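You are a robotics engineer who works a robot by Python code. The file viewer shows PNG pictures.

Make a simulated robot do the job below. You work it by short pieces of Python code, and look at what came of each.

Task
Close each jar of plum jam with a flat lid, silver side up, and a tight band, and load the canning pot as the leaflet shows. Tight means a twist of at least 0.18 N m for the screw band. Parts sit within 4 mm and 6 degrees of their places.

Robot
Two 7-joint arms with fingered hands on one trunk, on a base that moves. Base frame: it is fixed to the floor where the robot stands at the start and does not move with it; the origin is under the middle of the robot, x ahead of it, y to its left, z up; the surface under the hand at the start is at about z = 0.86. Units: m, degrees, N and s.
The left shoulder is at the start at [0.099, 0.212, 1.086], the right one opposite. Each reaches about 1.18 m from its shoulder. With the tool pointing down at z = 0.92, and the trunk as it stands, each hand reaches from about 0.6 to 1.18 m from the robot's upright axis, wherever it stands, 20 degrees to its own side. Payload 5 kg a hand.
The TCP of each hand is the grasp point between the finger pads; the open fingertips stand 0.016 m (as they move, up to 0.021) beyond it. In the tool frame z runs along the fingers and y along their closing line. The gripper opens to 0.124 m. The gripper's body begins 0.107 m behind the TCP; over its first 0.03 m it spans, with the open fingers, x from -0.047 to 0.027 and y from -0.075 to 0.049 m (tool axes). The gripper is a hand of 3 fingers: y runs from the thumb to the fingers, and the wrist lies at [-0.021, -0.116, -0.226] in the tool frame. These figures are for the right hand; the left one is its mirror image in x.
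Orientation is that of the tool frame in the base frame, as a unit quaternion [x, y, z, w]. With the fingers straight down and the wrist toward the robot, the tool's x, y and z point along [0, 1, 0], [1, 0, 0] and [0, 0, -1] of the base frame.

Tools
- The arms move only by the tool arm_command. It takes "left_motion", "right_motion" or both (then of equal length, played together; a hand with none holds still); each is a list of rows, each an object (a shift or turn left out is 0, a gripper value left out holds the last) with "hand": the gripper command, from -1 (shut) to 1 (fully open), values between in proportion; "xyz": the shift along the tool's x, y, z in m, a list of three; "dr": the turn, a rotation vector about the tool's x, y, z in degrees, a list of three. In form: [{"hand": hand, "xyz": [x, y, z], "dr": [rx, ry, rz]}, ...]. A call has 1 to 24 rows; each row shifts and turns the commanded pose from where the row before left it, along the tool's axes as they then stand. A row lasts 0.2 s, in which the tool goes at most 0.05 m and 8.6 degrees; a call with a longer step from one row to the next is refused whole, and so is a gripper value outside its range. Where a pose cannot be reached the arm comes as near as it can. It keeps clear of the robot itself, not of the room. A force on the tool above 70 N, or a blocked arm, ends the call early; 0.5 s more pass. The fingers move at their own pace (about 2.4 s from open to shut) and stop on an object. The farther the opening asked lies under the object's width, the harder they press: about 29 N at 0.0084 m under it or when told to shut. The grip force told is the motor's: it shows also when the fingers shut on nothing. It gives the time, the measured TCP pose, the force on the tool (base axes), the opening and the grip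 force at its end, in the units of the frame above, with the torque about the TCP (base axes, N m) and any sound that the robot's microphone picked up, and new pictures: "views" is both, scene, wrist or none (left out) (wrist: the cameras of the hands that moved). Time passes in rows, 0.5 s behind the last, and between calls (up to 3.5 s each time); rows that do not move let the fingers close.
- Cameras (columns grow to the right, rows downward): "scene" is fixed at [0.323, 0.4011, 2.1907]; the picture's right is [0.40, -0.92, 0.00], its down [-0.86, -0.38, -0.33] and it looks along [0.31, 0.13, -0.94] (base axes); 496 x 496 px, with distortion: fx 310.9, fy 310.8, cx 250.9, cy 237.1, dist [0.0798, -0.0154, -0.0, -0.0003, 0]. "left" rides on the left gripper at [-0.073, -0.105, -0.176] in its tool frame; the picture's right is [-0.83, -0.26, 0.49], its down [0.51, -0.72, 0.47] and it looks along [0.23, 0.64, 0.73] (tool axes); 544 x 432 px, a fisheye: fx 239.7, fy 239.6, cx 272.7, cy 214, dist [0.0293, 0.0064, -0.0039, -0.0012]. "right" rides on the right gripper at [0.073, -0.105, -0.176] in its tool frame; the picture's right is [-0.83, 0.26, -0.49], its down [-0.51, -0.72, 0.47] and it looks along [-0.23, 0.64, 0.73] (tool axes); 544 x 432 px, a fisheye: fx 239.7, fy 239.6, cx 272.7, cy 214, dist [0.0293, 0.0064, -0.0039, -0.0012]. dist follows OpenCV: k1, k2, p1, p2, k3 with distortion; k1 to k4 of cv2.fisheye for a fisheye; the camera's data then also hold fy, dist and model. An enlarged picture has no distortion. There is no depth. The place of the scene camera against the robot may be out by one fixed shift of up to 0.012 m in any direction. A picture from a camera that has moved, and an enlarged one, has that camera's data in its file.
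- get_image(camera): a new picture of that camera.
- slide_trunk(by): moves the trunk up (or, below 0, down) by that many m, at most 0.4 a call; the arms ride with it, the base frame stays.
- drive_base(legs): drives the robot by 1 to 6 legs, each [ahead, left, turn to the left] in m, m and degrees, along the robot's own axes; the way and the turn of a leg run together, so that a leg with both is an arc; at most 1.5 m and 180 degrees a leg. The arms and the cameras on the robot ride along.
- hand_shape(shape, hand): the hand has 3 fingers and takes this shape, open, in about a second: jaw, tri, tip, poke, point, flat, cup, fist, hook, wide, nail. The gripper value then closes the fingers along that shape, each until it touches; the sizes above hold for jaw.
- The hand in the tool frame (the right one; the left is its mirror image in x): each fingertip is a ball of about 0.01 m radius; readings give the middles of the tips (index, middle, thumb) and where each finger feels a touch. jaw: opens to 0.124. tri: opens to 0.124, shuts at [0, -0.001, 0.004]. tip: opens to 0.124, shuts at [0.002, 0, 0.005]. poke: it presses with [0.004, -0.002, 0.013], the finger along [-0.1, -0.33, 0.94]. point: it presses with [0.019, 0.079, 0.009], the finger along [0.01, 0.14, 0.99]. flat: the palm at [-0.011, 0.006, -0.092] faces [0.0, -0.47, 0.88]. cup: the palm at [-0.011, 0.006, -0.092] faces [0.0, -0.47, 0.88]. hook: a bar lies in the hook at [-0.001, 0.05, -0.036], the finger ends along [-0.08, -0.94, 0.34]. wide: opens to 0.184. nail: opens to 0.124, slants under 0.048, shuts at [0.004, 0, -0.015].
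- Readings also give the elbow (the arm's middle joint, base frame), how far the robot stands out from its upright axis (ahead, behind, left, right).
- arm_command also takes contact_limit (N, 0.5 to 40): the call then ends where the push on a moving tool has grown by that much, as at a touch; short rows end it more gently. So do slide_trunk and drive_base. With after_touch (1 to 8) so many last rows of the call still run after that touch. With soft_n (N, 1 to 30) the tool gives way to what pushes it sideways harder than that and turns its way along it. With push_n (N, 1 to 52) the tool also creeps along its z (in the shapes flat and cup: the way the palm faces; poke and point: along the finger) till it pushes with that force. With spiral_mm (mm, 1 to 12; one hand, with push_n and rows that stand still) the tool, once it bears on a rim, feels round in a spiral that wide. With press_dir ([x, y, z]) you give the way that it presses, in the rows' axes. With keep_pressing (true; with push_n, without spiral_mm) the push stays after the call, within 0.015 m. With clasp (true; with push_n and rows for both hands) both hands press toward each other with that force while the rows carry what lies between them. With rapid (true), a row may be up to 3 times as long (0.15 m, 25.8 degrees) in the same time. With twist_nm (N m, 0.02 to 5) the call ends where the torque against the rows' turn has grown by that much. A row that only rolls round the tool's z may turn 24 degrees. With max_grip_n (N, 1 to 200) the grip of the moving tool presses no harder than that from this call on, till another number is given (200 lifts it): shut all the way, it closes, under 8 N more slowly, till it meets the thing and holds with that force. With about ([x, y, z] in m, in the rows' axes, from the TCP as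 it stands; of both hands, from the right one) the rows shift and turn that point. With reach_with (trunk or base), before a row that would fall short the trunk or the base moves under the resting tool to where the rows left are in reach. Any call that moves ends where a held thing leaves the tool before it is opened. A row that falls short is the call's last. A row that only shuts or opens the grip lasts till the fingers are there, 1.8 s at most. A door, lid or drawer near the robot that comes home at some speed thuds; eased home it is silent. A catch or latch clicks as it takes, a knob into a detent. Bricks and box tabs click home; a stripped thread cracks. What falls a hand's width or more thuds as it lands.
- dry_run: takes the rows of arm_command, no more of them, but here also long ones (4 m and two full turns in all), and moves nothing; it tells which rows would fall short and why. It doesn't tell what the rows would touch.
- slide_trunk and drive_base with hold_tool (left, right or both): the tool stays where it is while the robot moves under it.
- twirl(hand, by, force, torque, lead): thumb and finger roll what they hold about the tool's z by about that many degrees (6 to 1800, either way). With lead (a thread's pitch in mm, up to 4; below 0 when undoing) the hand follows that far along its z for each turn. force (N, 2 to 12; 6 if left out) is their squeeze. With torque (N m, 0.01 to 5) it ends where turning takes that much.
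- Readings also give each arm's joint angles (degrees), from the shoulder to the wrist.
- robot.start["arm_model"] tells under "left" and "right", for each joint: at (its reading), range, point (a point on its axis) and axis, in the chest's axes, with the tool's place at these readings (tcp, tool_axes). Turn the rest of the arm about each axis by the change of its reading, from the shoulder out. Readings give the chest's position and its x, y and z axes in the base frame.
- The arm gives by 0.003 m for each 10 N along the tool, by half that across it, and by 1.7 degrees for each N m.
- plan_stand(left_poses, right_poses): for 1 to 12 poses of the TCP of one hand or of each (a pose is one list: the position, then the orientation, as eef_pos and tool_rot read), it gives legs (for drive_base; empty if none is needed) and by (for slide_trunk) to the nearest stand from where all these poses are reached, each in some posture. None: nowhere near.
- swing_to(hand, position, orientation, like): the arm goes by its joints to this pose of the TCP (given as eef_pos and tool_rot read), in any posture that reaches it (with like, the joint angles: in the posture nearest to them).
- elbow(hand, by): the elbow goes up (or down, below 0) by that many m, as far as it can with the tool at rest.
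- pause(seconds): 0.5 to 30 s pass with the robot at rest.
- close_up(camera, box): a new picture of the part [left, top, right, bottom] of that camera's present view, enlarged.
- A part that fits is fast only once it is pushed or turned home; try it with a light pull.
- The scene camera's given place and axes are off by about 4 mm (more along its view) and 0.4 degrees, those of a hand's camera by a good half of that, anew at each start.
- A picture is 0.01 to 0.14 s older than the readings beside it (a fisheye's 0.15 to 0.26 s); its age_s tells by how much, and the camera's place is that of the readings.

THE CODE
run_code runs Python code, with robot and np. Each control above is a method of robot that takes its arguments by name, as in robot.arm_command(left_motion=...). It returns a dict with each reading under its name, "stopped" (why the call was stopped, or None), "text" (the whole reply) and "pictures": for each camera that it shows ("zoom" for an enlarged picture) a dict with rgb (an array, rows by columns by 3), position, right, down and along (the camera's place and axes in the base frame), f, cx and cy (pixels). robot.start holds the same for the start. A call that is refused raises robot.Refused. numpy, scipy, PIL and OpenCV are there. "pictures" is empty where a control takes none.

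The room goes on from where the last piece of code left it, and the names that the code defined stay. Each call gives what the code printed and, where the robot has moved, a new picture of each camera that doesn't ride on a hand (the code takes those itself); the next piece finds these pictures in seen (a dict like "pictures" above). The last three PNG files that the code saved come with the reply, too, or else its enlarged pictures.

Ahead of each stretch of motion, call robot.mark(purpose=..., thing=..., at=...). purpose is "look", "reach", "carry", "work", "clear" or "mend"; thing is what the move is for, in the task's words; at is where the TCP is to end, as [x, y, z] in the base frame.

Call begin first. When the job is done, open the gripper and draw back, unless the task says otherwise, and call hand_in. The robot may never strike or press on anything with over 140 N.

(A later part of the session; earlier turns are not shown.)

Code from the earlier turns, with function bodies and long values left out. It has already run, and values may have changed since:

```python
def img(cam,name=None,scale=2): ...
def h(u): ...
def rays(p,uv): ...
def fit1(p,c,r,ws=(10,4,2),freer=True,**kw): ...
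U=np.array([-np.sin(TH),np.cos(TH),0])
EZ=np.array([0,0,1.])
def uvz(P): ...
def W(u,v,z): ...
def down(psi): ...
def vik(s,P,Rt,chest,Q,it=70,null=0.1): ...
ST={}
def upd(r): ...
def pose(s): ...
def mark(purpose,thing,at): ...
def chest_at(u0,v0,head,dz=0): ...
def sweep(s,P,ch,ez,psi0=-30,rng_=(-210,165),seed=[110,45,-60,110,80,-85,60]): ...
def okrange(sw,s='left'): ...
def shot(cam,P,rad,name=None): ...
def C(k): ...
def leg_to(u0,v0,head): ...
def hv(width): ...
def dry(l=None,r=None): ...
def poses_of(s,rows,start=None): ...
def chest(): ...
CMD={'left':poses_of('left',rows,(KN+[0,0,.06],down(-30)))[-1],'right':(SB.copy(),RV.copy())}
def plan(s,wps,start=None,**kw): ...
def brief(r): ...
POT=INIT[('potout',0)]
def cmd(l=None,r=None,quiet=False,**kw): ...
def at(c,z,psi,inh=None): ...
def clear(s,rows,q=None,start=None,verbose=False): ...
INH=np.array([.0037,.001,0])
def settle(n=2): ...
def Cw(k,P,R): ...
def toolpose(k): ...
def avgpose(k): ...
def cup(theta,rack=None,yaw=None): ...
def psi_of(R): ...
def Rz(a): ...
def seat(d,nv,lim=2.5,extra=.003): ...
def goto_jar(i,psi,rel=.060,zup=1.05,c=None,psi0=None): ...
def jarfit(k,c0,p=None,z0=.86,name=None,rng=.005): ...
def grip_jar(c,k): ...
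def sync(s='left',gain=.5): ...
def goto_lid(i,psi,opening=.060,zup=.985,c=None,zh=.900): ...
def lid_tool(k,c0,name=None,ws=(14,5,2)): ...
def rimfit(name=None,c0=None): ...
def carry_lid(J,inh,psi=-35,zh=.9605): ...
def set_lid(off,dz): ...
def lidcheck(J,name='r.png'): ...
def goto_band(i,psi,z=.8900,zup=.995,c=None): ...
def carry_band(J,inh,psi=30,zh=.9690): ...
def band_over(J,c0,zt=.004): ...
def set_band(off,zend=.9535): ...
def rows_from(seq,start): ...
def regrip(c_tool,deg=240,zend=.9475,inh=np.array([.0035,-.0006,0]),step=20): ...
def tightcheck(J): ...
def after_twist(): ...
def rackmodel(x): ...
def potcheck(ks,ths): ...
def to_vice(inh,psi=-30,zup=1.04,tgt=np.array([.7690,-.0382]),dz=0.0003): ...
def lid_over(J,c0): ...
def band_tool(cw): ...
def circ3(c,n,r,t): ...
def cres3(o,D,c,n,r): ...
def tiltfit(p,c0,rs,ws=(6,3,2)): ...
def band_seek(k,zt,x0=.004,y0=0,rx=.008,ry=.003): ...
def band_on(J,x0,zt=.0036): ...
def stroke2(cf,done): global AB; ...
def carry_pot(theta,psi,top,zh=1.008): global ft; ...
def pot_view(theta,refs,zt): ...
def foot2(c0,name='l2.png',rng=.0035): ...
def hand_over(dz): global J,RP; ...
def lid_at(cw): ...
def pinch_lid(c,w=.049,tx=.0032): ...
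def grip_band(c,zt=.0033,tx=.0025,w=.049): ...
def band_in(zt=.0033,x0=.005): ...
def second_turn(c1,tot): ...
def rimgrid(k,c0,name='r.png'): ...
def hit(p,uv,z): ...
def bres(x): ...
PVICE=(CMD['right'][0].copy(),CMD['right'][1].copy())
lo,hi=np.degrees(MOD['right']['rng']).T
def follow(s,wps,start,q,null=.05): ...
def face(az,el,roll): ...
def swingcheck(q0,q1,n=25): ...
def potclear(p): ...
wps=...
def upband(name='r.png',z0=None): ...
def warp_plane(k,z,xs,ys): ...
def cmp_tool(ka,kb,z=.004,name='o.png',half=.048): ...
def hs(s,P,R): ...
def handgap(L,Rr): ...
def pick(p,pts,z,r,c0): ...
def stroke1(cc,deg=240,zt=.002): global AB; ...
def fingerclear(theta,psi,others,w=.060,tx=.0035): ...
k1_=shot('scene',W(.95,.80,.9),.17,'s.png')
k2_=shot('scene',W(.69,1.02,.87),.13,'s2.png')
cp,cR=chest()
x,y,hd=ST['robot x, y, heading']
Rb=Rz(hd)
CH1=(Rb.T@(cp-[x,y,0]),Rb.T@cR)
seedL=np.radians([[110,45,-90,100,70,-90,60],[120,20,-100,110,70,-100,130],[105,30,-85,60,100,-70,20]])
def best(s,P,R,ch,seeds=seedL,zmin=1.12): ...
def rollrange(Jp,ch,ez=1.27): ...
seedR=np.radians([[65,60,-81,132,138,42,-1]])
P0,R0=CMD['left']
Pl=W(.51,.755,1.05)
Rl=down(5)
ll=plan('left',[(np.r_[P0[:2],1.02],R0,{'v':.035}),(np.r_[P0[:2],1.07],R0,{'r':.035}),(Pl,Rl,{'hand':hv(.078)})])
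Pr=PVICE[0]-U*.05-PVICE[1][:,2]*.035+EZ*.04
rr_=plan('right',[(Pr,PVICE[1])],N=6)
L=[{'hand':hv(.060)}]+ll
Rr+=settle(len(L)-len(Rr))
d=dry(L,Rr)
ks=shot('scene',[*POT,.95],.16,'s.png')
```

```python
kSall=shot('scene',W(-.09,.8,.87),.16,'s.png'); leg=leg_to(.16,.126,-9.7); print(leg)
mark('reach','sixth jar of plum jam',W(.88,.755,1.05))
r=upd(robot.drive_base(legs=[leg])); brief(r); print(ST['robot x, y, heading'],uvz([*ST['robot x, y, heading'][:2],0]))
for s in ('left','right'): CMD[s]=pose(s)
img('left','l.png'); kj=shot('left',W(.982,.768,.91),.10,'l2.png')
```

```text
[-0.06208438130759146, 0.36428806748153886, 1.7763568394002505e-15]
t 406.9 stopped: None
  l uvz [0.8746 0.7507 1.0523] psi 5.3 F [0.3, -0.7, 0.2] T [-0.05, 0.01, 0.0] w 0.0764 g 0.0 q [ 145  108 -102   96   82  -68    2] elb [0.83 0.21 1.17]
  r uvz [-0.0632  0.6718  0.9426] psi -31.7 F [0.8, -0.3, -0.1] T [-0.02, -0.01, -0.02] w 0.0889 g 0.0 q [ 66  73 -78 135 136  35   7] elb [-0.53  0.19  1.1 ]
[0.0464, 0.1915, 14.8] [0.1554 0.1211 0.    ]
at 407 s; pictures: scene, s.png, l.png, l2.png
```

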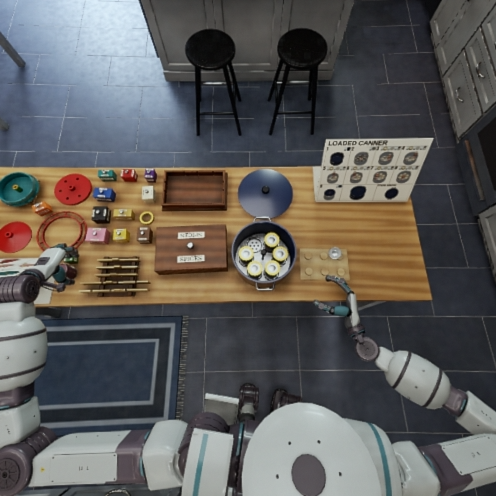

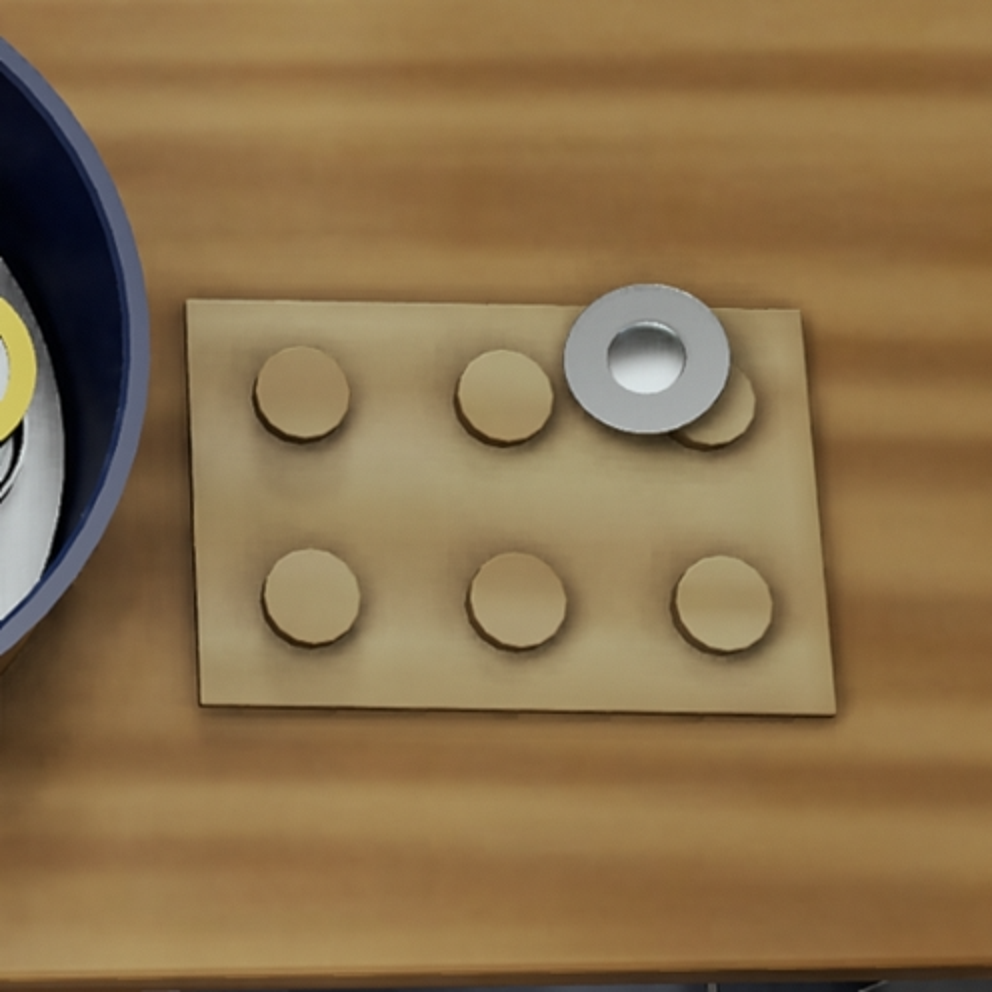

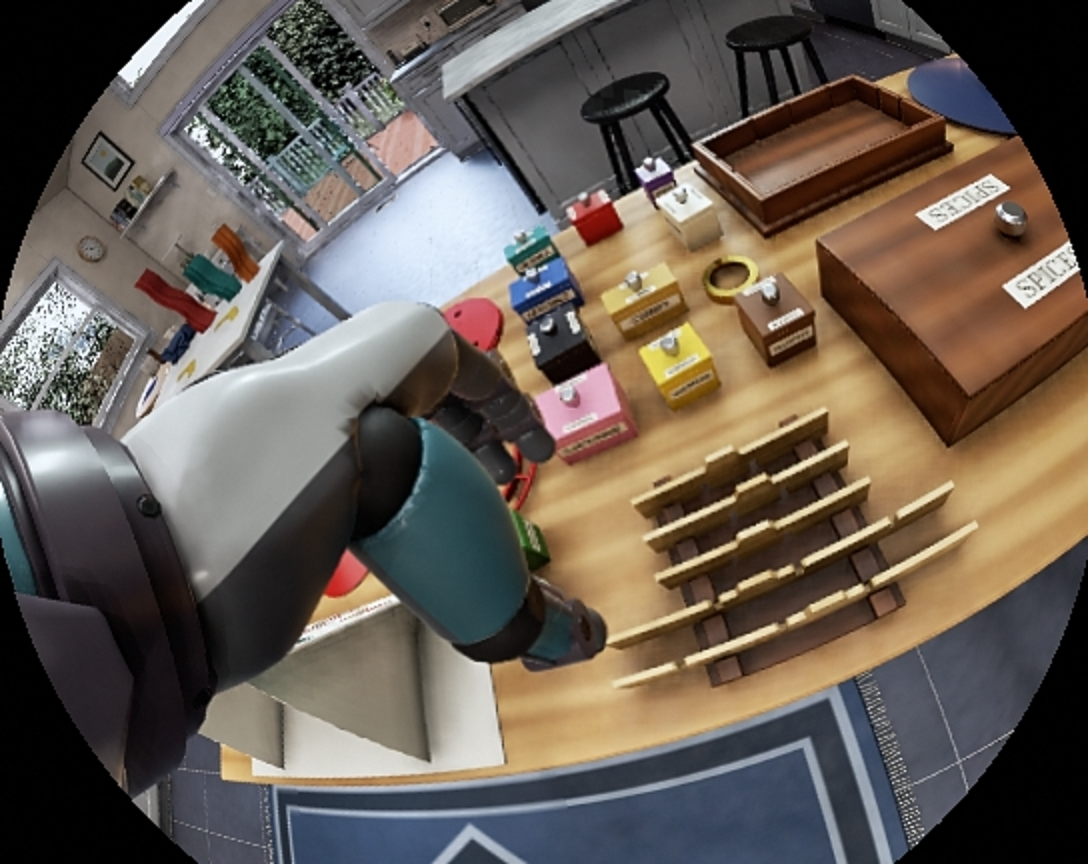

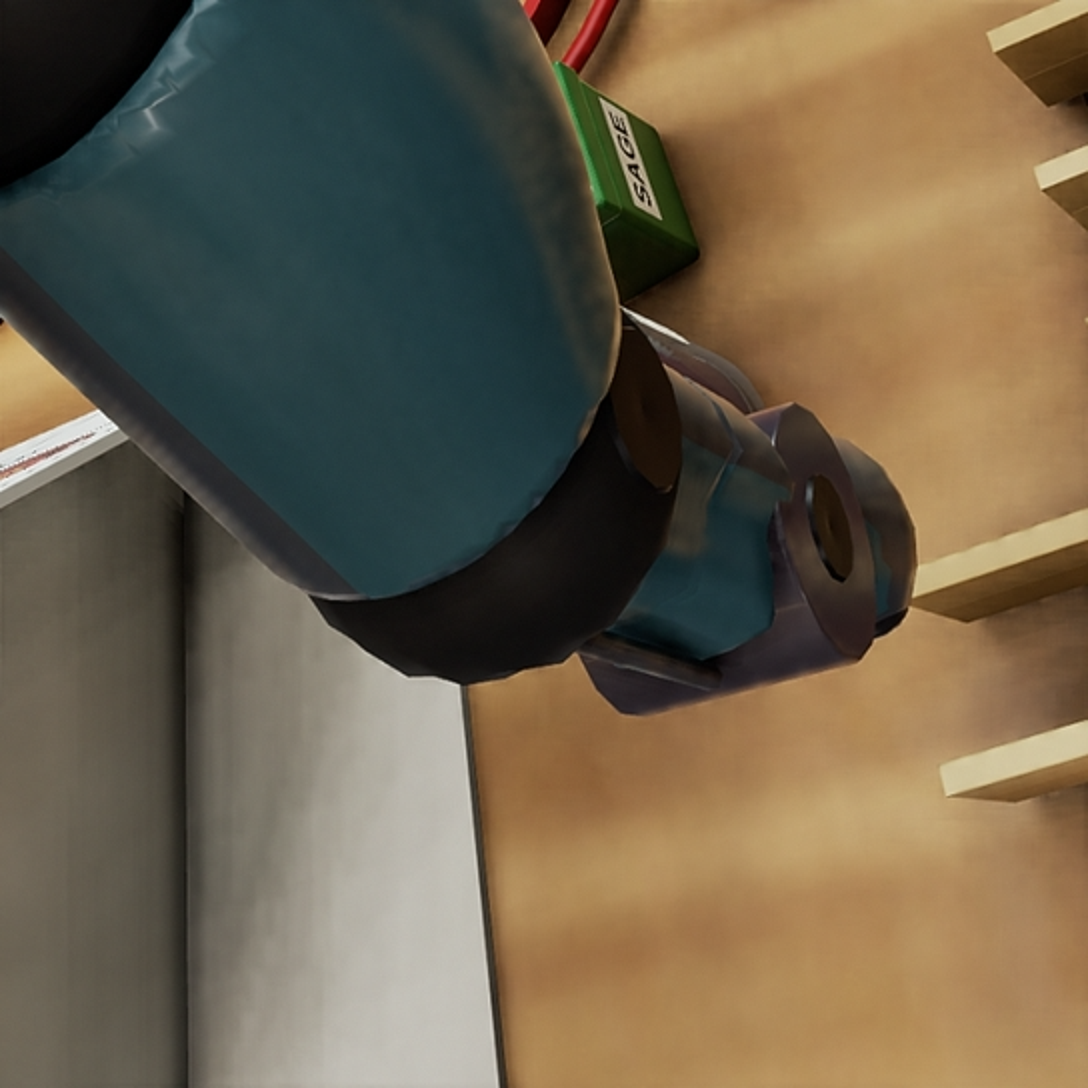

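```python
cj,s_=jarfit(k1_,W(.982,.768,0)[:2],name='s.png'); print(cj,uvz(np.r_[cj,0]),s_)
kb5=shot('left',W(.69,1.02,.88),.12,'l.png'); Pb5=avgpose(kb5)
kle=shot('left',W(1.08,.76,1.0),.16,'l2.png'); ple=Cw(kle,*Pb5)
pS=C(kSall)
for uv in [(312,596),(516,600),(722,603)]:
    c=hit(pS,(uv[0]/2,uv[1]/2),.875); c,r_,e,rms=fit1(pS,c,.017,ws=(6,3,2)); print('peg',uvz(c).round(4),round(r_,4))
print('board',[uvz(hit(pS,(a/2,b/2),.866)).round(4) for a,b in ((201,704),(835,712),(800,310),(187,299))],'edge',[uvz(hit(pS,(a/2,b/2),.86)).round(4) for a,b in ((200,972),(500,976))])
```

```text
[0.2997 1.2115] [0.9809 0.7717 0.    ] 2.9898006536422765
peg [-0.0276  0.7628  0.875 ] 0.0156
peg [-0.0955  0.7606  0.875 ] 0.0157
peg [-0.1633  0.7584  0.875 ] 0.0157
board [array([0.0097, 0.7287, 0.866 ]), array([-0.1988,  0.7231,  0.866 ]), array([-0.2032,  0.8612,  0.866 ]), array([0.0051, 0.8681, 0.866 ])] edge [array([0.0149, 0.6424, 0.86  ]), array([-0.0821,  0.6397,  0.86  ])]
at 407 s; pictures: s.png, l.png, l2.png
```

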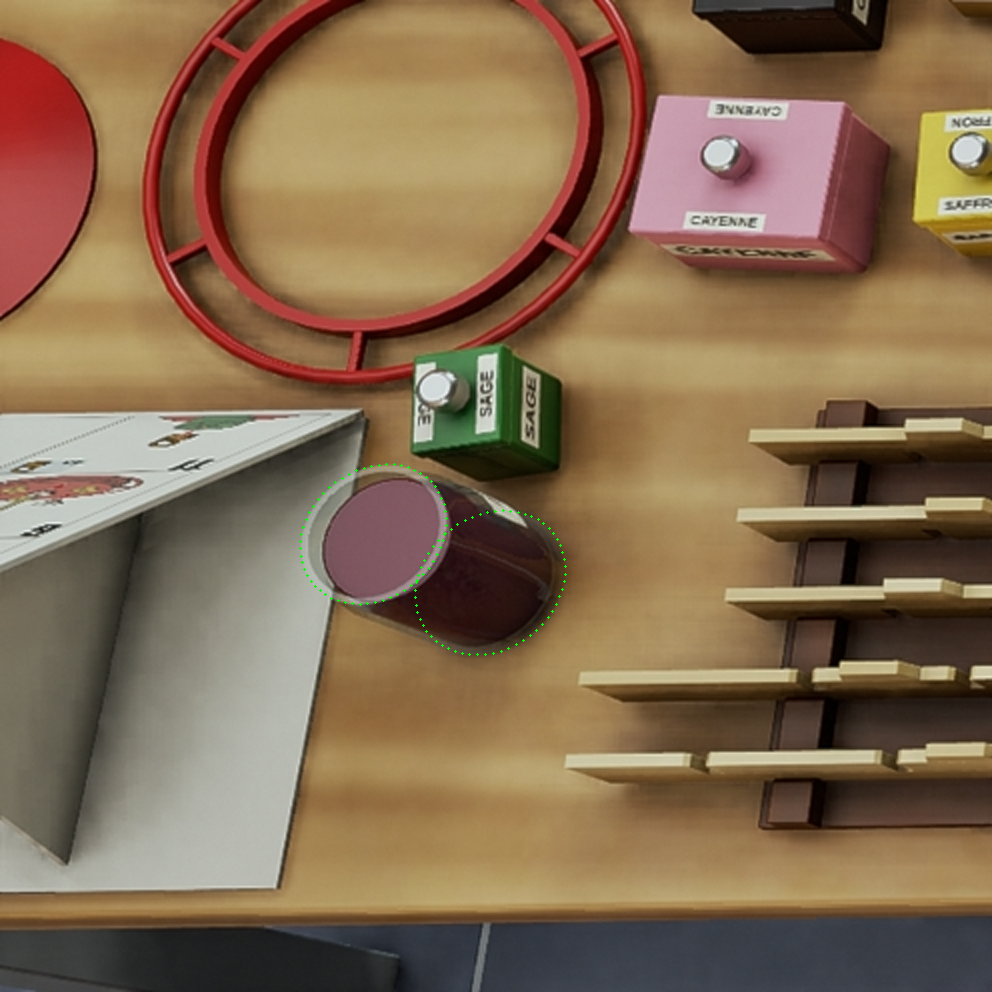

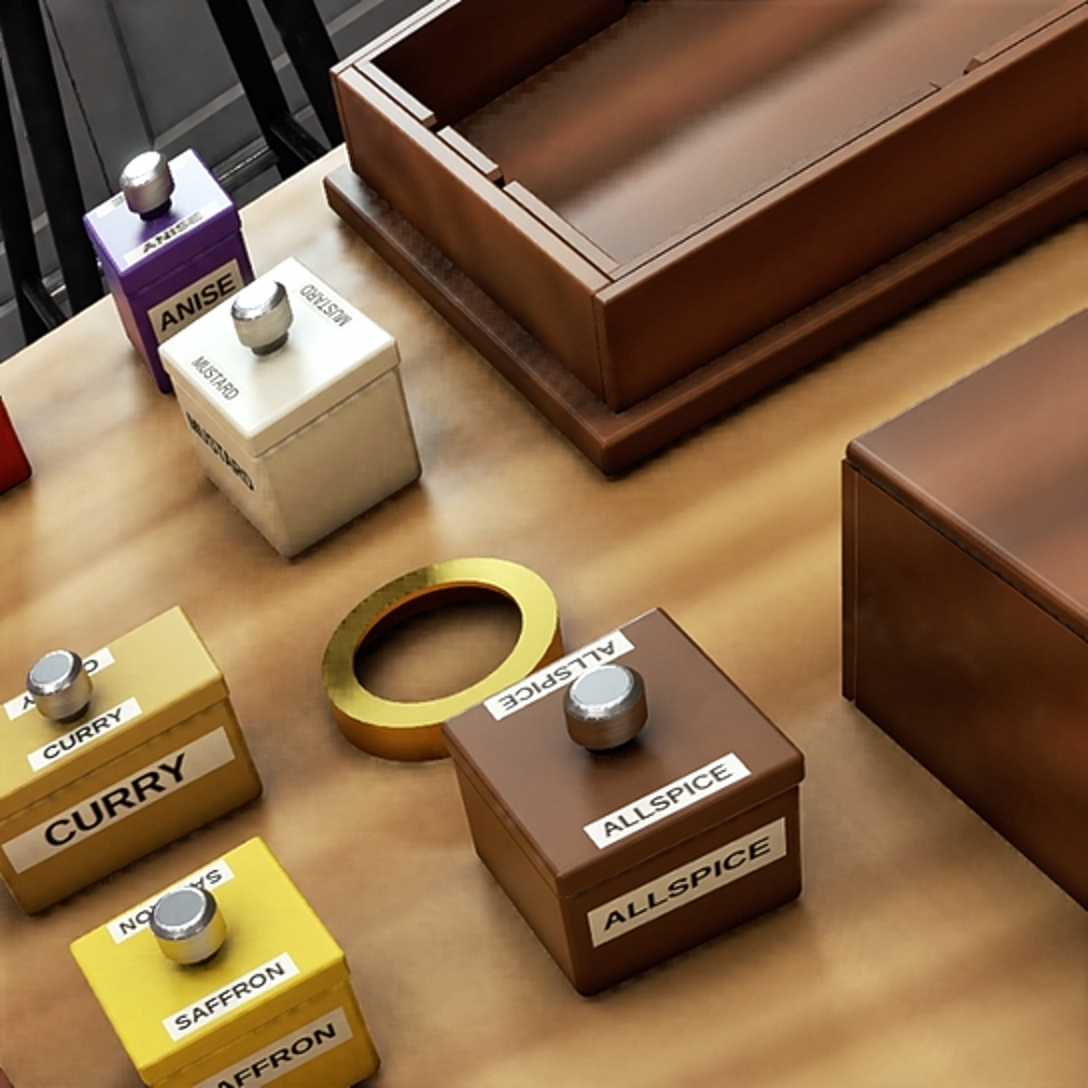

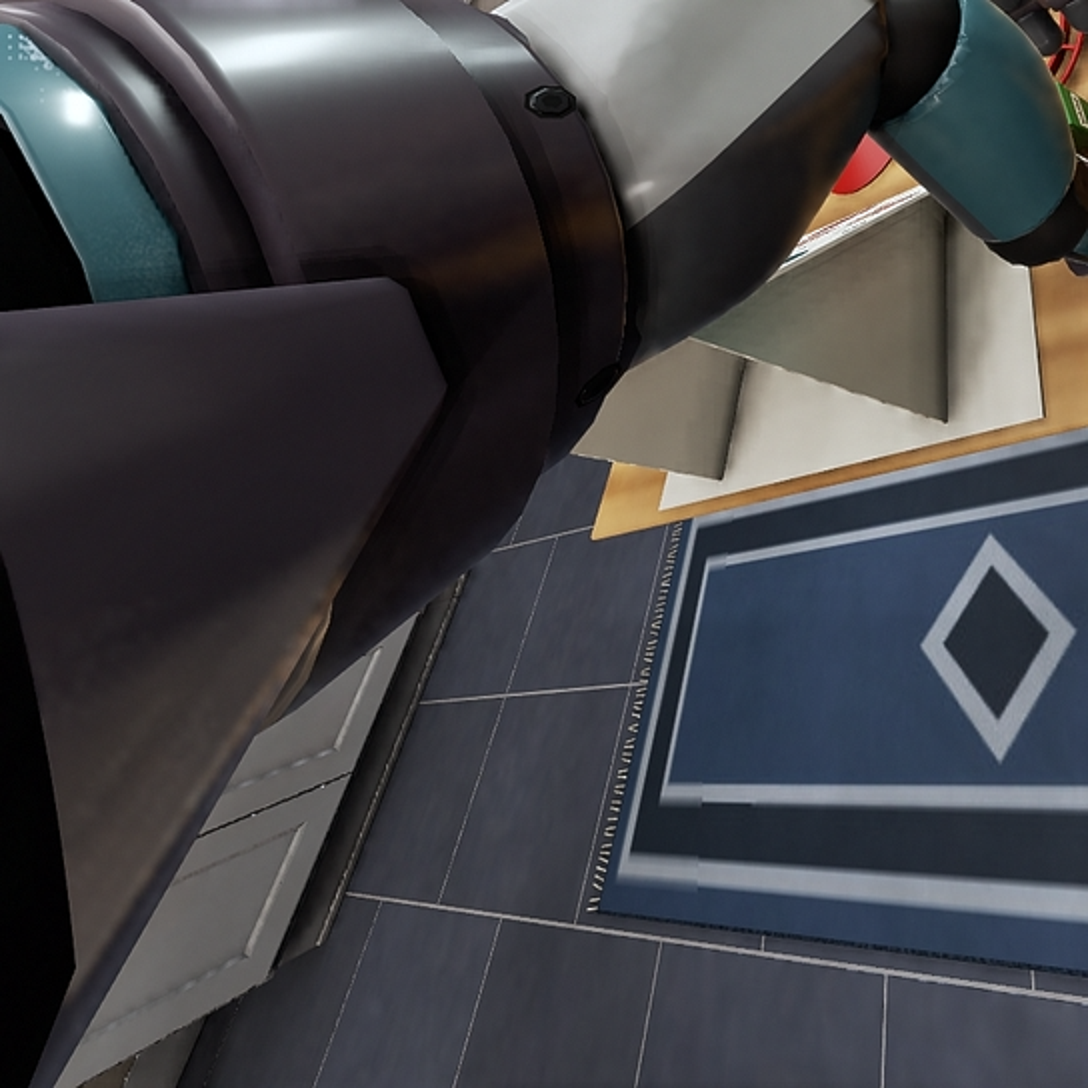

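```python
def tri2(p1,a,p2,b):
    o1,o2=np.array(p1['position']),np.array(p2['position']); d1=rays(p1,np.array([a],float)/2)[0]; d2=rays(p2,np.array([b],float)/2)[0]
    t=np.linalg.lstsq(np.c_[d1,-d2],o2-o1,rcond=None)[0]; A,B=o1+t[0]*d1,o2+t[1]*d2; return (A+B)/2,np.linalg.norm(A-B)
p1=C(k1_); n1=np.cross(*rays(p1,np.array([(362,412),(0,570)])/2.)); n2=np.cross(*rays(ple,np.array([(925,190),(775,274)])/2.))
for z in (.87,.95,1.05,1.15):
    X=np.linalg.solve(np.array([n1,n2,EZ]),[n1@p1['position'],n2@ple['position'],z]); print('leaflet edge',uvz(X).round(3))
p2=C(k2_); pl=Cw(kb5,*Pb5); NB={}
for n,a,b in [('allspice RL',(374,654),(445,722)),('allspice RR',(568,652),(658,608)),('curry RR',(281,356),(178,606)),('curry FR',(268,470),(220,675)),('mustard FL',(447,189),(248,437)),('mustard FR',(615,179),(397,340)),('box top',(757,267),(597,292)),('box base',(764,368),(606,446)),('cover',(680,646),(850,448)),('allspice knob',(446,738),(606,686)),('curry knob',(112,393),(53,668)),('saffron RR',(191,673),(256,838))]:
    X,e=tri2(p2,a,pl,b); NB[n]=uvz(X); print(n,uvz(X).round(4),round(e*1000,1))
for p in (p2,pl):
    c,r_,e,rms=fit1(p,W(.69,1.02,.874),.022,ws=(14,5,2),freer=False,n=120); print('band',uvz(c).round(4),len(e),rms)
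```

```text
leaflet edge [1.022 0.849 0.87 ]
leaflet edge [1.027 0.8   0.95 ]
leaflet edge [1.033 0.739 1.05 ]
leaflet edge [1.039 0.678 1.15 ]
allspice RL [0.7103 0.9586 0.9125] 1.9
allspice RR [0.6593 0.9594 0.9111] 2.8
curry RR [0.7456 1.0467 0.9113] 2.8
curry FR [0.7459 1.0135 0.9108] 3.4
mustard FL [0.7053 1.0965 0.9114] 2.7
mustard FR [0.6594 1.0992 0.9112] 3.2
box top [0.6175 1.0713 0.9119] 2.3
box base [0.6249 1.0585 0.8742] 3.5
cover [0.6218 0.9512 0.9353] 2.4
allspice knob [0.684  0.9298 0.9275] 3.9
curry knob [0.7827 1.0284 0.9292] 3.2
saffron RR [0.7594 0.9546 0.9114] 2.9
band [0.6899 1.0213 0.874 ] 120 0.3991589414680686
band [0.6904 1.0258 0.874 ] 99 0.15360000657572356
at 407 s; pictures: none, as the robot has not moved
```

```python
pj=Cw(kj,*Pb5)
print('plate by scene',[uvz(hit(p1,(a/2,b/2),.861)).round(4) for a,b in ((368,420),(330,610),(280,887))]); print('plate by left',[uvz(hit(pj,(a/2,b/2),.861)).round(4) for a,b in ((468,690),(503,1080))],uvz(hit(ple,(1043/2,416/2),.861)).round(4))
def onu(p,uv,u):
    D=rays(p,np.array([uv],float)/2)[0]; o=np.array(p['position']); t=(u-o@U)/(D@U); return uvz(o+t*D).round(3)
for u_ in (1.025,1.035,1.045):
    print(u_,'scene',[onu(p1,a,u_) for a in ((362,412),(180,490),(0,570))],'left',[onu(ple,a,u_) for a in ((925,190),(775,274))],[onu(pj,a,u_) for a in ((125,432),(0,500))])
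print('sage knob',uvz(hit(p1,(436/2,385/2),.928)).round(4),'top',[uvz(hit(p1,(a/2,b/2),.911)).round(4) for a,b in ((416,357),(503,346),(499,441),(411,452))])
print('sage foot by scene',uvz(hit(p1,(560/2,468/2),.86)).round(4),'by left',uvz(hit(pj,(698/2,255/2),.86)).round(4)); print('sage top corner',[ (uvz(x).round(4),e) for x,e in [tri2(p1,(499,441),pj,(603,205))]])
g=robot.get_image(camera='scene'); ksl=shot('scene',W(1.05,.75,1.0),.2,'s.png')
```

```text
plate by scene [array([1.0419, 0.8397, 0.861 ]), array([1.0428, 0.7609, 0.861 ]), array([1.0419, 0.6511, 0.861 ])]
plate by left [array([1.0425, 0.7433, 0.861 ]), array([1.0435, 0.6697, 0.861 ])] [1.0445 0.6531 0.861 ]
1.025 scene [array([1.025, 0.834, 0.893]), array([1.025, 0.777, 0.992]), array([1.025, 0.728, 1.075])] left [array([1.025, 0.774, 0.994]), array([1.025, 0.721, 1.081])] [array([1.025, 0.773, 0.991]), array([1.025, 0.757, 1.02 ])]
1.035 scene [array([1.035, 0.838, 0.877]), array([1.035, 0.781, 0.977]), array([1.035, 0.732, 1.061])] left [array([1.035, 0.779, 0.984]), array([1.035, 0.724, 1.075])] [array([1.035, 0.779, 0.981]), array([1.035, 0.761, 1.011])]
1.045 scene [array([1.045, 0.843, 0.861]), array([1.045, 0.785, 0.962]), array([1.045, 0.735, 1.047])] left [array([1.045, 0.784, 0.973]), array([1.045, 0.727, 1.068])] [array([1.045, 0.784, 0.97 ]), array([1.045, 0.766, 1.001])]
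sage knob [0.9769 0.8344 0.928 ] top [array([0.997 , 0.8511, 0.911 ]), array([0.9633, 0.8551, 0.911 ]), array([0.9583, 0.8162, 0.911 ]), array([0.992 , 0.8122, 0.911 ])]
sage foot by scene [0.9608 0.8186 0.86  ] by left [0.9627 0.8217 0.86  ]
sage top corner [(array([0.9559, 0.8148, 0.9171]), np.float64(0.0018425441328547003))]
at 407 s; pictures: s.png
```

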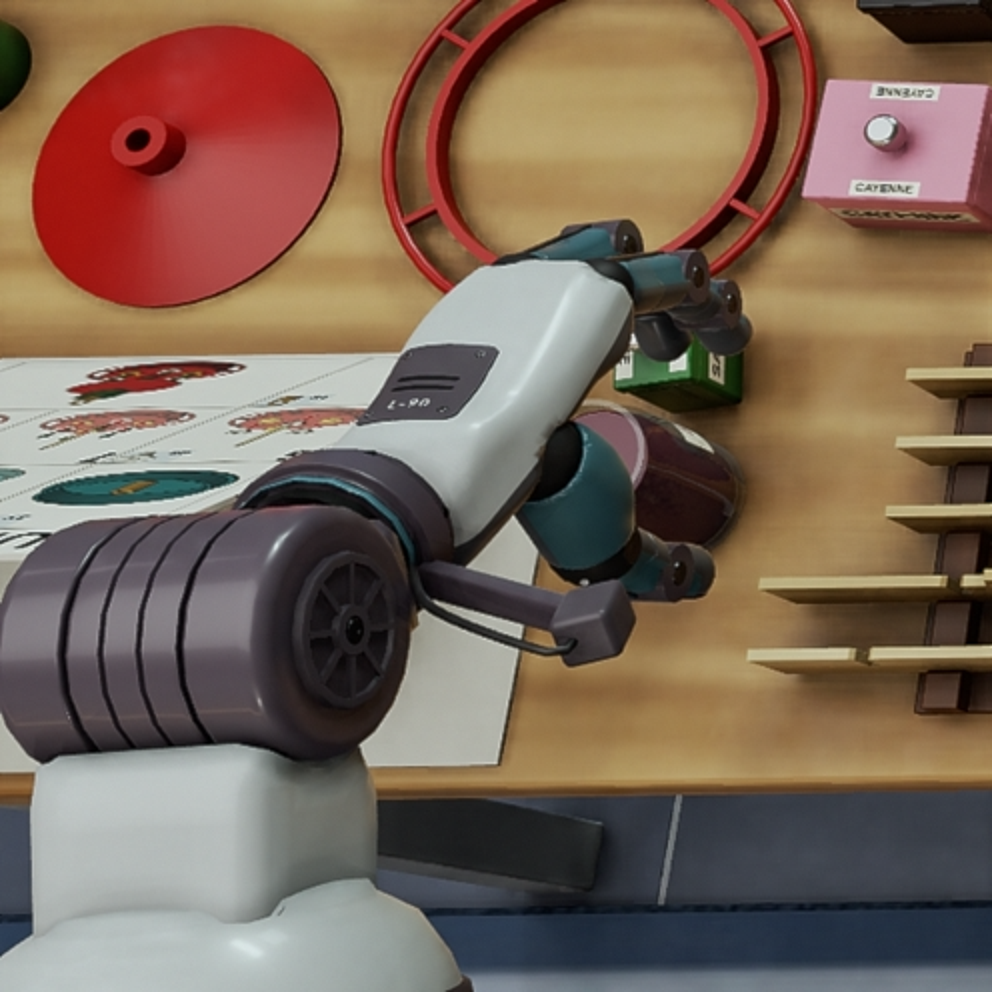

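```python
JN=W(-.03,.683,0)[:2]; PV2=(PVICE[0]+np.r_[JN-[.7678,-.0396],.004],PVICE[1]); print(JN,uvz(PV2[0]))
c5=W(.9818,.7745,0)[:2]; Pg,Rg=at(c5,.940,35); print(INH)
ll=plan('left',[(Pg+[0,0,.085],Rg,{'r':.04,'hand':hv(.071)}),(Pg+[0,0,.027],Rg,{'v':.025})])+settle()
rr_=plan('right',[(PV2[0]+[0,0,.012],PV2[1],{'r':.01}),(PV2[0],PV2[1],{'v':.01})]); rr_+=settle(len(ll)-len(rr_)); ll+=settle(len(rr_)-len(ll)); clear('left',ll); d=dry(ll,rr_); assert 'short' not in d['text']
mark('reach','sixth jar of plum jam',Pg); r=cmd(ll,rr_)
k=shot('left',[*c5,.915],.085,'l.png'); c,s_=jarfit(k,c5,name='l2.png'); print(c,uvz(np.r_[c,0]),s_); ks=shot('scene',W(1.0,.76,.98),.15,'s.png')
```

```text
[0.6348 0.2537] [-0.0281  0.6894  0.8991]
[0.0037 0.001  0.    ]
9 rows: pot clearance 0.469, joint margin 29, err 0.000, end q [123 103 -98  85  70 -54  34] elb [0.83 0.24 1.22]
9 rows; ['every row is in reach']
 dev left [ 0.2 -1.1 -0.6] [-0.02 -0.16 -0.15]
 dev right [-0.1 -0.5 -1. ] [-0.05 -0.09 -0.03]
t 408.8 stopped: None
  l uvz [0.9784 0.7747 0.9664] psi 34.8 F [-0.9, -0.3, -0.2] T [0.01, 0.0, 0.03] w 0.0717 g 0.0 q [ 138  104 -108   85   67  -58   32] elb [0.83 0.24 1.19]
  r uvz [-0.0282  0.6888  0.8981] psi -31.7 F [0.5, 0.3, 0.6] T [0.0, -0.01, 0.0] w 0.0889 g 0.0 q [ 65  66 -79 131 135  38   4] elb [-0.5   0.23  1.05]
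   left_mean force : [0.02, 0.19, -0.53]
   right_mean force : [-0.11, -0.21, 0.46]
   left joints allow a turn about the tool's z of : [110.0, -160.0]
   right joints allow a turn about the tool's z of : [20.0, -310.0]
[0.2997 1.2112] [0.9806 0.7715 0.    ] 2.804914266704715
at 409 s; pictures: scene, l.png, l2.png, s.png
```

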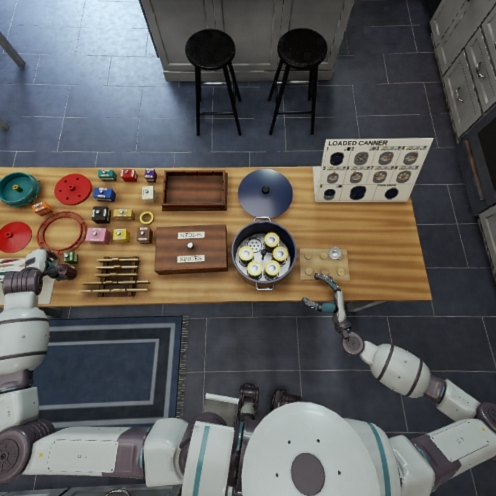

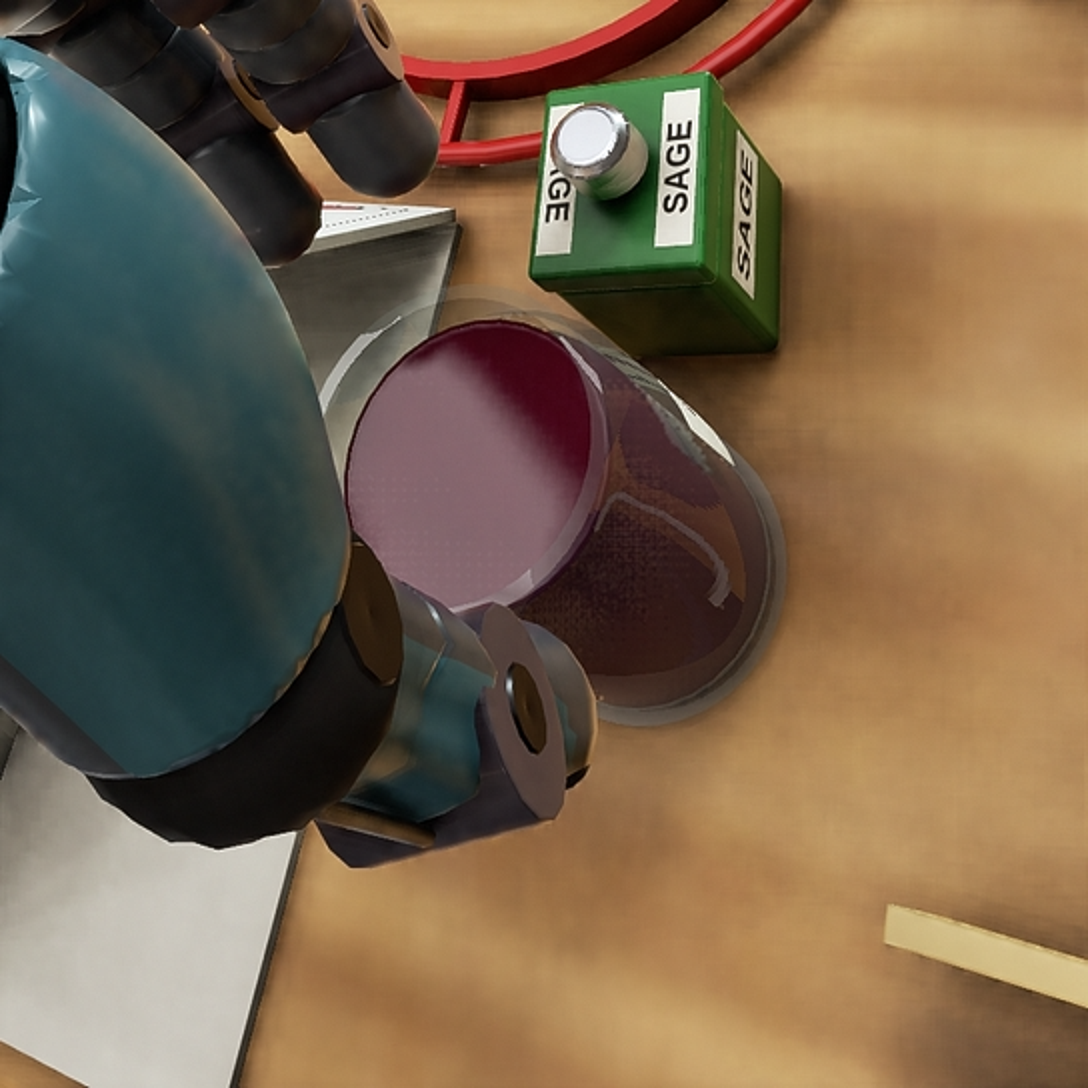

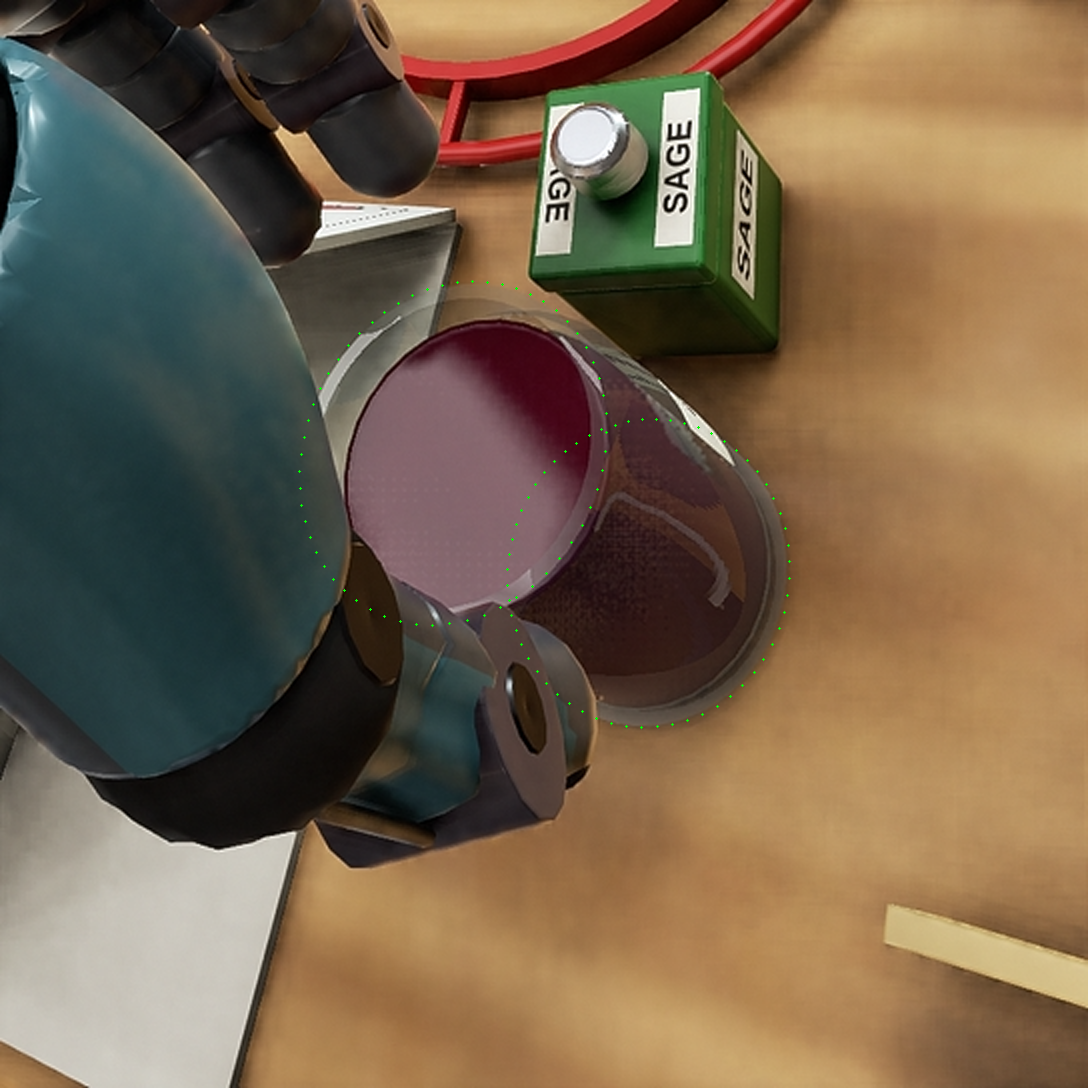

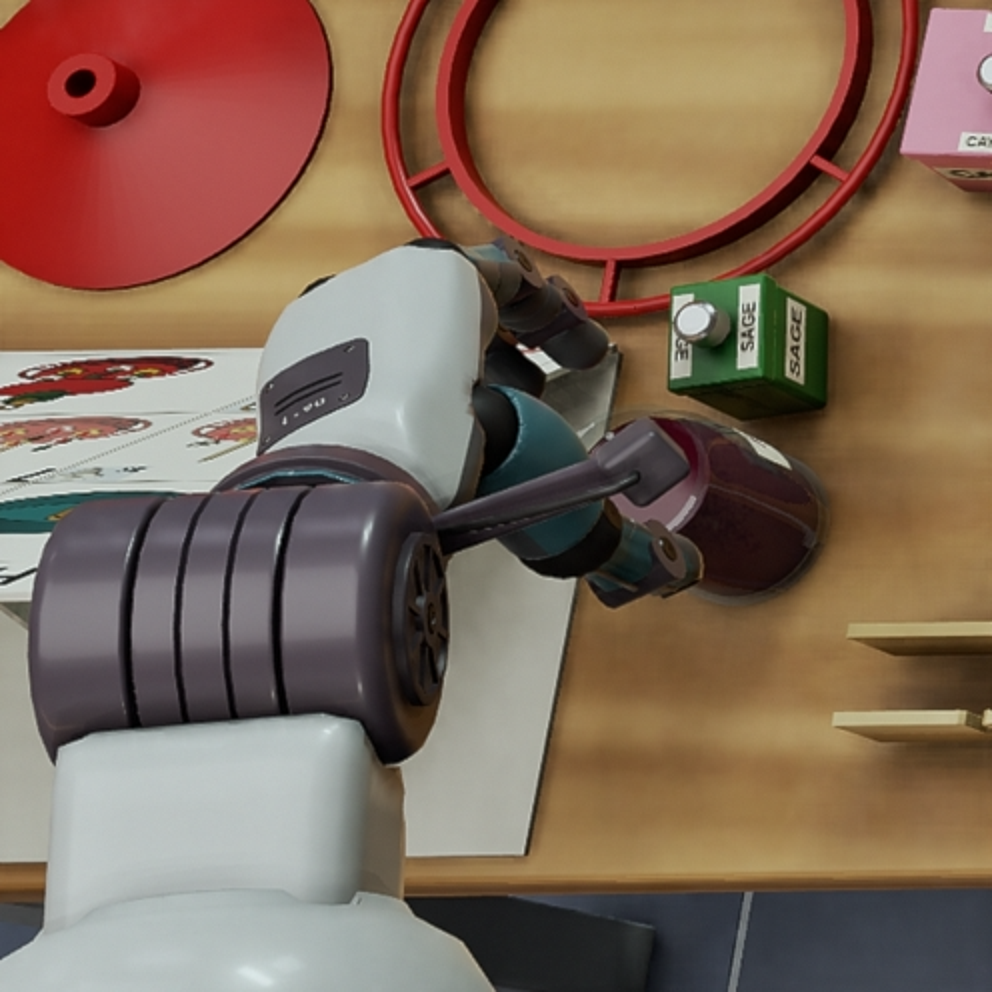

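```python
P,R=toolpose(k); d=np.r_[c,.940]-(P+R@np.array([.0037,0.0003,0])); d[2]=.940-pose('left')[0][2]; print(d)
P0,R0=CMD['left']; rows=plan('left',[(P0+[d[0],d[1],d[2]*.4],R0,{'r':.004,'v':.008}),(P0+d,R0,{'v':.008})])
r=cmd(rows+[{}],contact_limit=3)
if not r['stopped']:
    r=cmd([{'hand':-1}])
    kj=shot('left',[*c,.915],.075); cj,s_=jarfit(kj,c,name='l.png'); P,R=toolpose(kj); inh=R.T@(np.r_[cj,P[2]]-P); print(cj,s_,inh*1000)
```

```text
[-0.0003 -0.0022 -0.0264]
 dev left [ 1.7  0.1 -0.5] [-0.02 -0.16 -0.15]
t 410.4 stopped: None
  l uvz [0.978  0.7747 0.9401] psi 34.8 F [0.3, 0.0, 0.8] T [-0.02, 0.01, -0.01] w 0.0717 g 0.1 q [ 140  104 -114   85   66  -55   33] elb [0.83 0.23 1.19]
  r uvz [-0.028   0.689   0.8979] psi -31.9 F [0.0, 0.1, 0.6] T [0.01, 0.01, -0.02] w 0.0889 g 0.1 q [ 64  66 -79 130 134  38   5] elb [-0.5   0.23  1.05]
   left joints allow a turn about the tool's z of : [110.0, -160.0]
 dev left [ 1.7  0.4 -0.1] [-0.09 -0.07 -0.15]
t 412.3 stopped: None
  l uvz [0.978  0.775  0.9405] psi 34.8 F [-0.2, 0.9, 0.7] T [0.04, -0.05, 0.04] w 0.0433 g 29.0 q [ 140  104 -114   85   66  -55   33] elb [0.83 0.23 1.19]
  r uvz [-0.0281  0.6891  0.8979] psi -31.9 F [-1.4, 0.2, -0.2] T [0.0, 0.04, -0.01] w 0.0889 g 0.0 q [ 64  66 -79 130 134  38   5] elb [-0.5   0.23  1.05]
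   left_mean force : [0.58, 0.42, 0.03]
   left_touch : [[-0.0058, 0.0261, 0.0067], [0.0147, 0.026, 0.0054], [0.0013, -0.0275, 0.0046]]
   right_mean force : [0.15, 0.1, -0.01]
   left joints allow a turn about the tool's z of : [110.0, -160.0]
[0.3009 1.2101] 2.507638271366709 [ 4.0855  1.108  -0.0042]
at 412 s; pictures: scene, l.png
```

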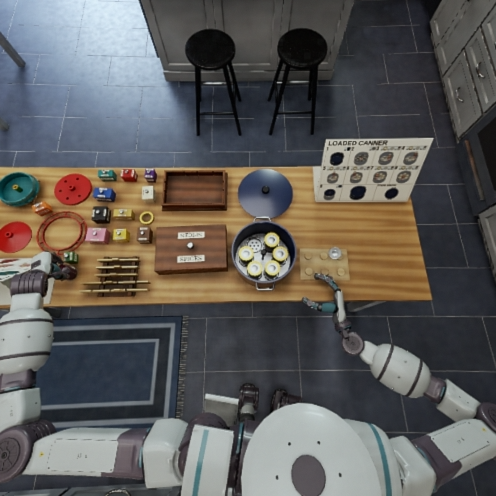

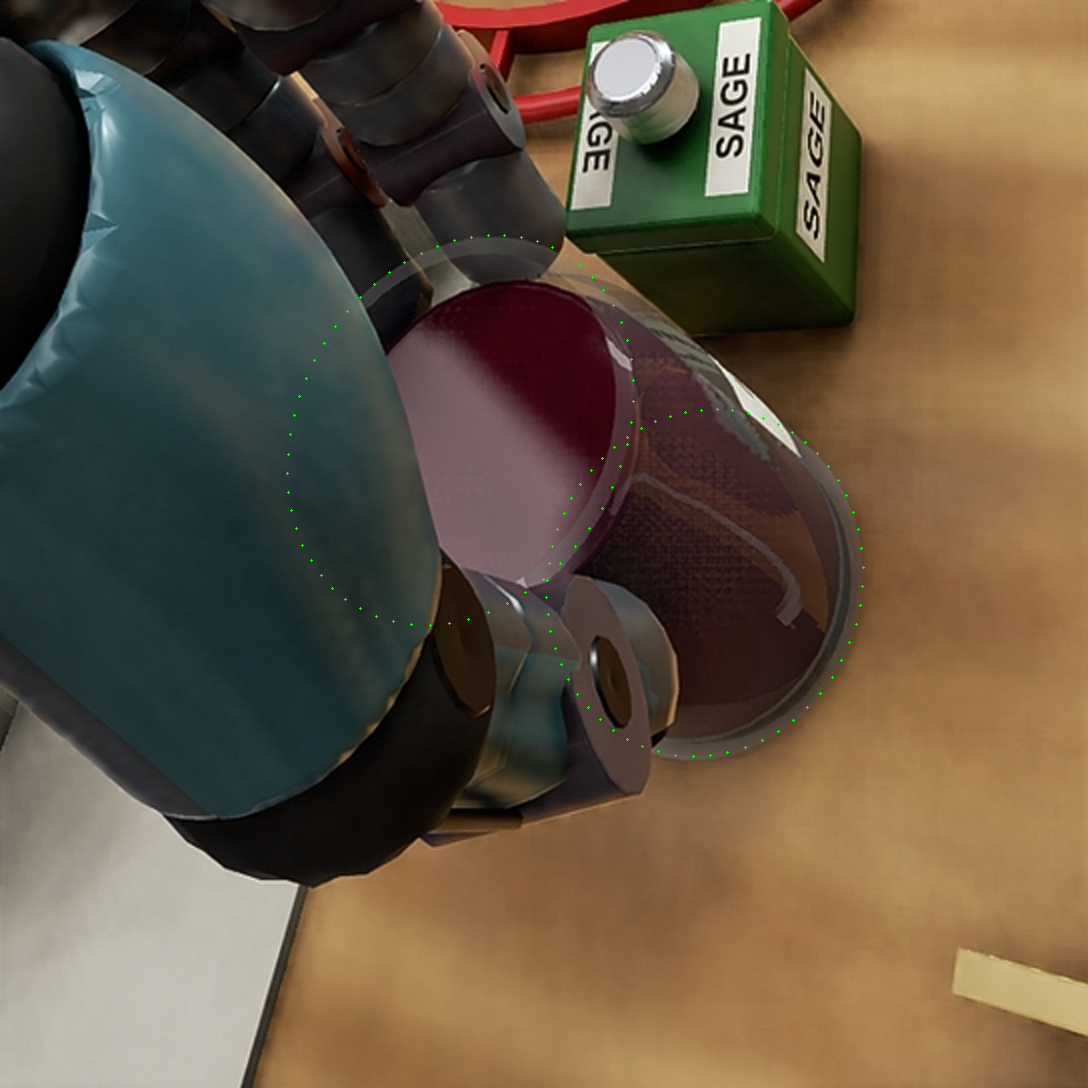

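```python
sync('left',.4); P0,R0=CMD['left']; tgt=pose('right')[0][:2]+[-.0023,.0002]; print(tgt,JN)
def pz(c,z,psi): R=Rz(psi-psi_of(R0))@R0; return np.r_[c[:2],z]-R@np.r_[inh[:2],0],R
zf=P0[2]-.0005
wps=[(*pz(cj-U*.004,1.03,35),{'r':.05,'v':.035}),(*pz(W(.62,.76,0),1.10,20),{'r':.15}),(*pz(W(.22,.73,0),1.125,-10),{'r':.1}),(*pz(tgt,1.10,-30),{'r':.055}),(*pz(tgt,zf+.018,-30),{'v':.04})]
for vm in (.06,.07,.08):
    rows=plan('left',wps,acc=.33,vmax=vm); print(vm,len(rows))
    if len(rows)<=23: break
clear('left',rows); d=dry(rows)
for P,R in poses_of('left',rows,CMD['left']):
    c_=P+R@np.r_[inh[:2],.0805]; print(uvz(c_).round(3),round(np.linalg.norm(c_[:2]-POT)-.16,3))
```

```text
[0.6373 0.2582] [0.6348 0.2537]
Traceback (most recent call last):
  File "code224", line 4, in <module>
    wps=[(*pz(cj-U*.004,1.03,35),{'r':.05,'v':.035}),(*pz(W(.62,.76,0),1.10,20),{'r':.15}),(*pz(W(.22,.73,0),1.125,-10),{'r':.1}),(*pz(tgt,1.10,-30),{'r':.055}),(*pz(tgt,zf+.018,-30),{'v':.04})]
              ~~^~~~~~~
ValueError: operands could not be broadcast together with shapes (2,) (3,)
at 412 s; pictures: none, as the robot has not moved
```

```python
wps=[(*pz(cj-U[:2]*.004,1.03,35),{'r':.05,'v':.035}),(*pz(W(.62,.76,0),1.10,20),{'r':.15}),(*pz(W(.22,.73,0),1.125,-10),{'r':.1}),(*pz(tgt,1.10,-30),{'r':.055}),(*pz(tgt,zf+.018,-30),{'v':.04})]
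for vm in (.06,.07,.08):
    rows=plan('left',wps,acc=.33,vmax=vm); print(vm,len(rows))
    if len(rows)<=23: break
clear('left',rows)
if len(rows)<=24: d=dry(rows)
for P,R in poses_of('left',rows,CMD['left']):
    c_=P+R@np.r_[inh[:2],.0805]; print(uvz(c_).round(3),round(np.linalg.norm(c_[:2]-POT)-.16,3))
```

```text
0.06 25
0.07 22
22 rows: pot clearance 0.124, joint margin 7, err 0.000, end q [114  29 -94 127  48 -81  81] elb [0.48 0.69 1.21]
22 rows; ['every row is in reach']
[0.98  0.773 0.88 ] 0.652
[0.976 0.773 0.913] 0.649
[0.96  0.772 0.943] 0.633
[0.915 0.77  0.961] 0.588
[0.849 0.768 0.974] 0.522
[0.781 0.766 0.988] 0.455
[0.714 0.763 1.   ] 0.388
[0.646 0.76  1.011] 0.321
[0.577 0.756 1.02 ] 0.254
[0.509 0.752 1.026] 0.187
[0.44  0.747 1.031] 0.122
[0.371 0.741 1.035] 0.058
[0.303 0.736 1.039] -0.001
[0.234 0.729 1.041] -0.047
[0.165 0.72  1.038] -0.059
[0.097 0.709 1.032] -0.027
[0.031 0.697 1.025] 0.026
[-0.014  0.689  1.007] 0.065
[-0.027  0.687  0.97 ] 0.077
[-0.027  0.687  0.931] 0.077
[-0.027  0.687  0.894] 0.077
[-0.027  0.687  0.878] 0.077
at 412 s; pictures: scene
```

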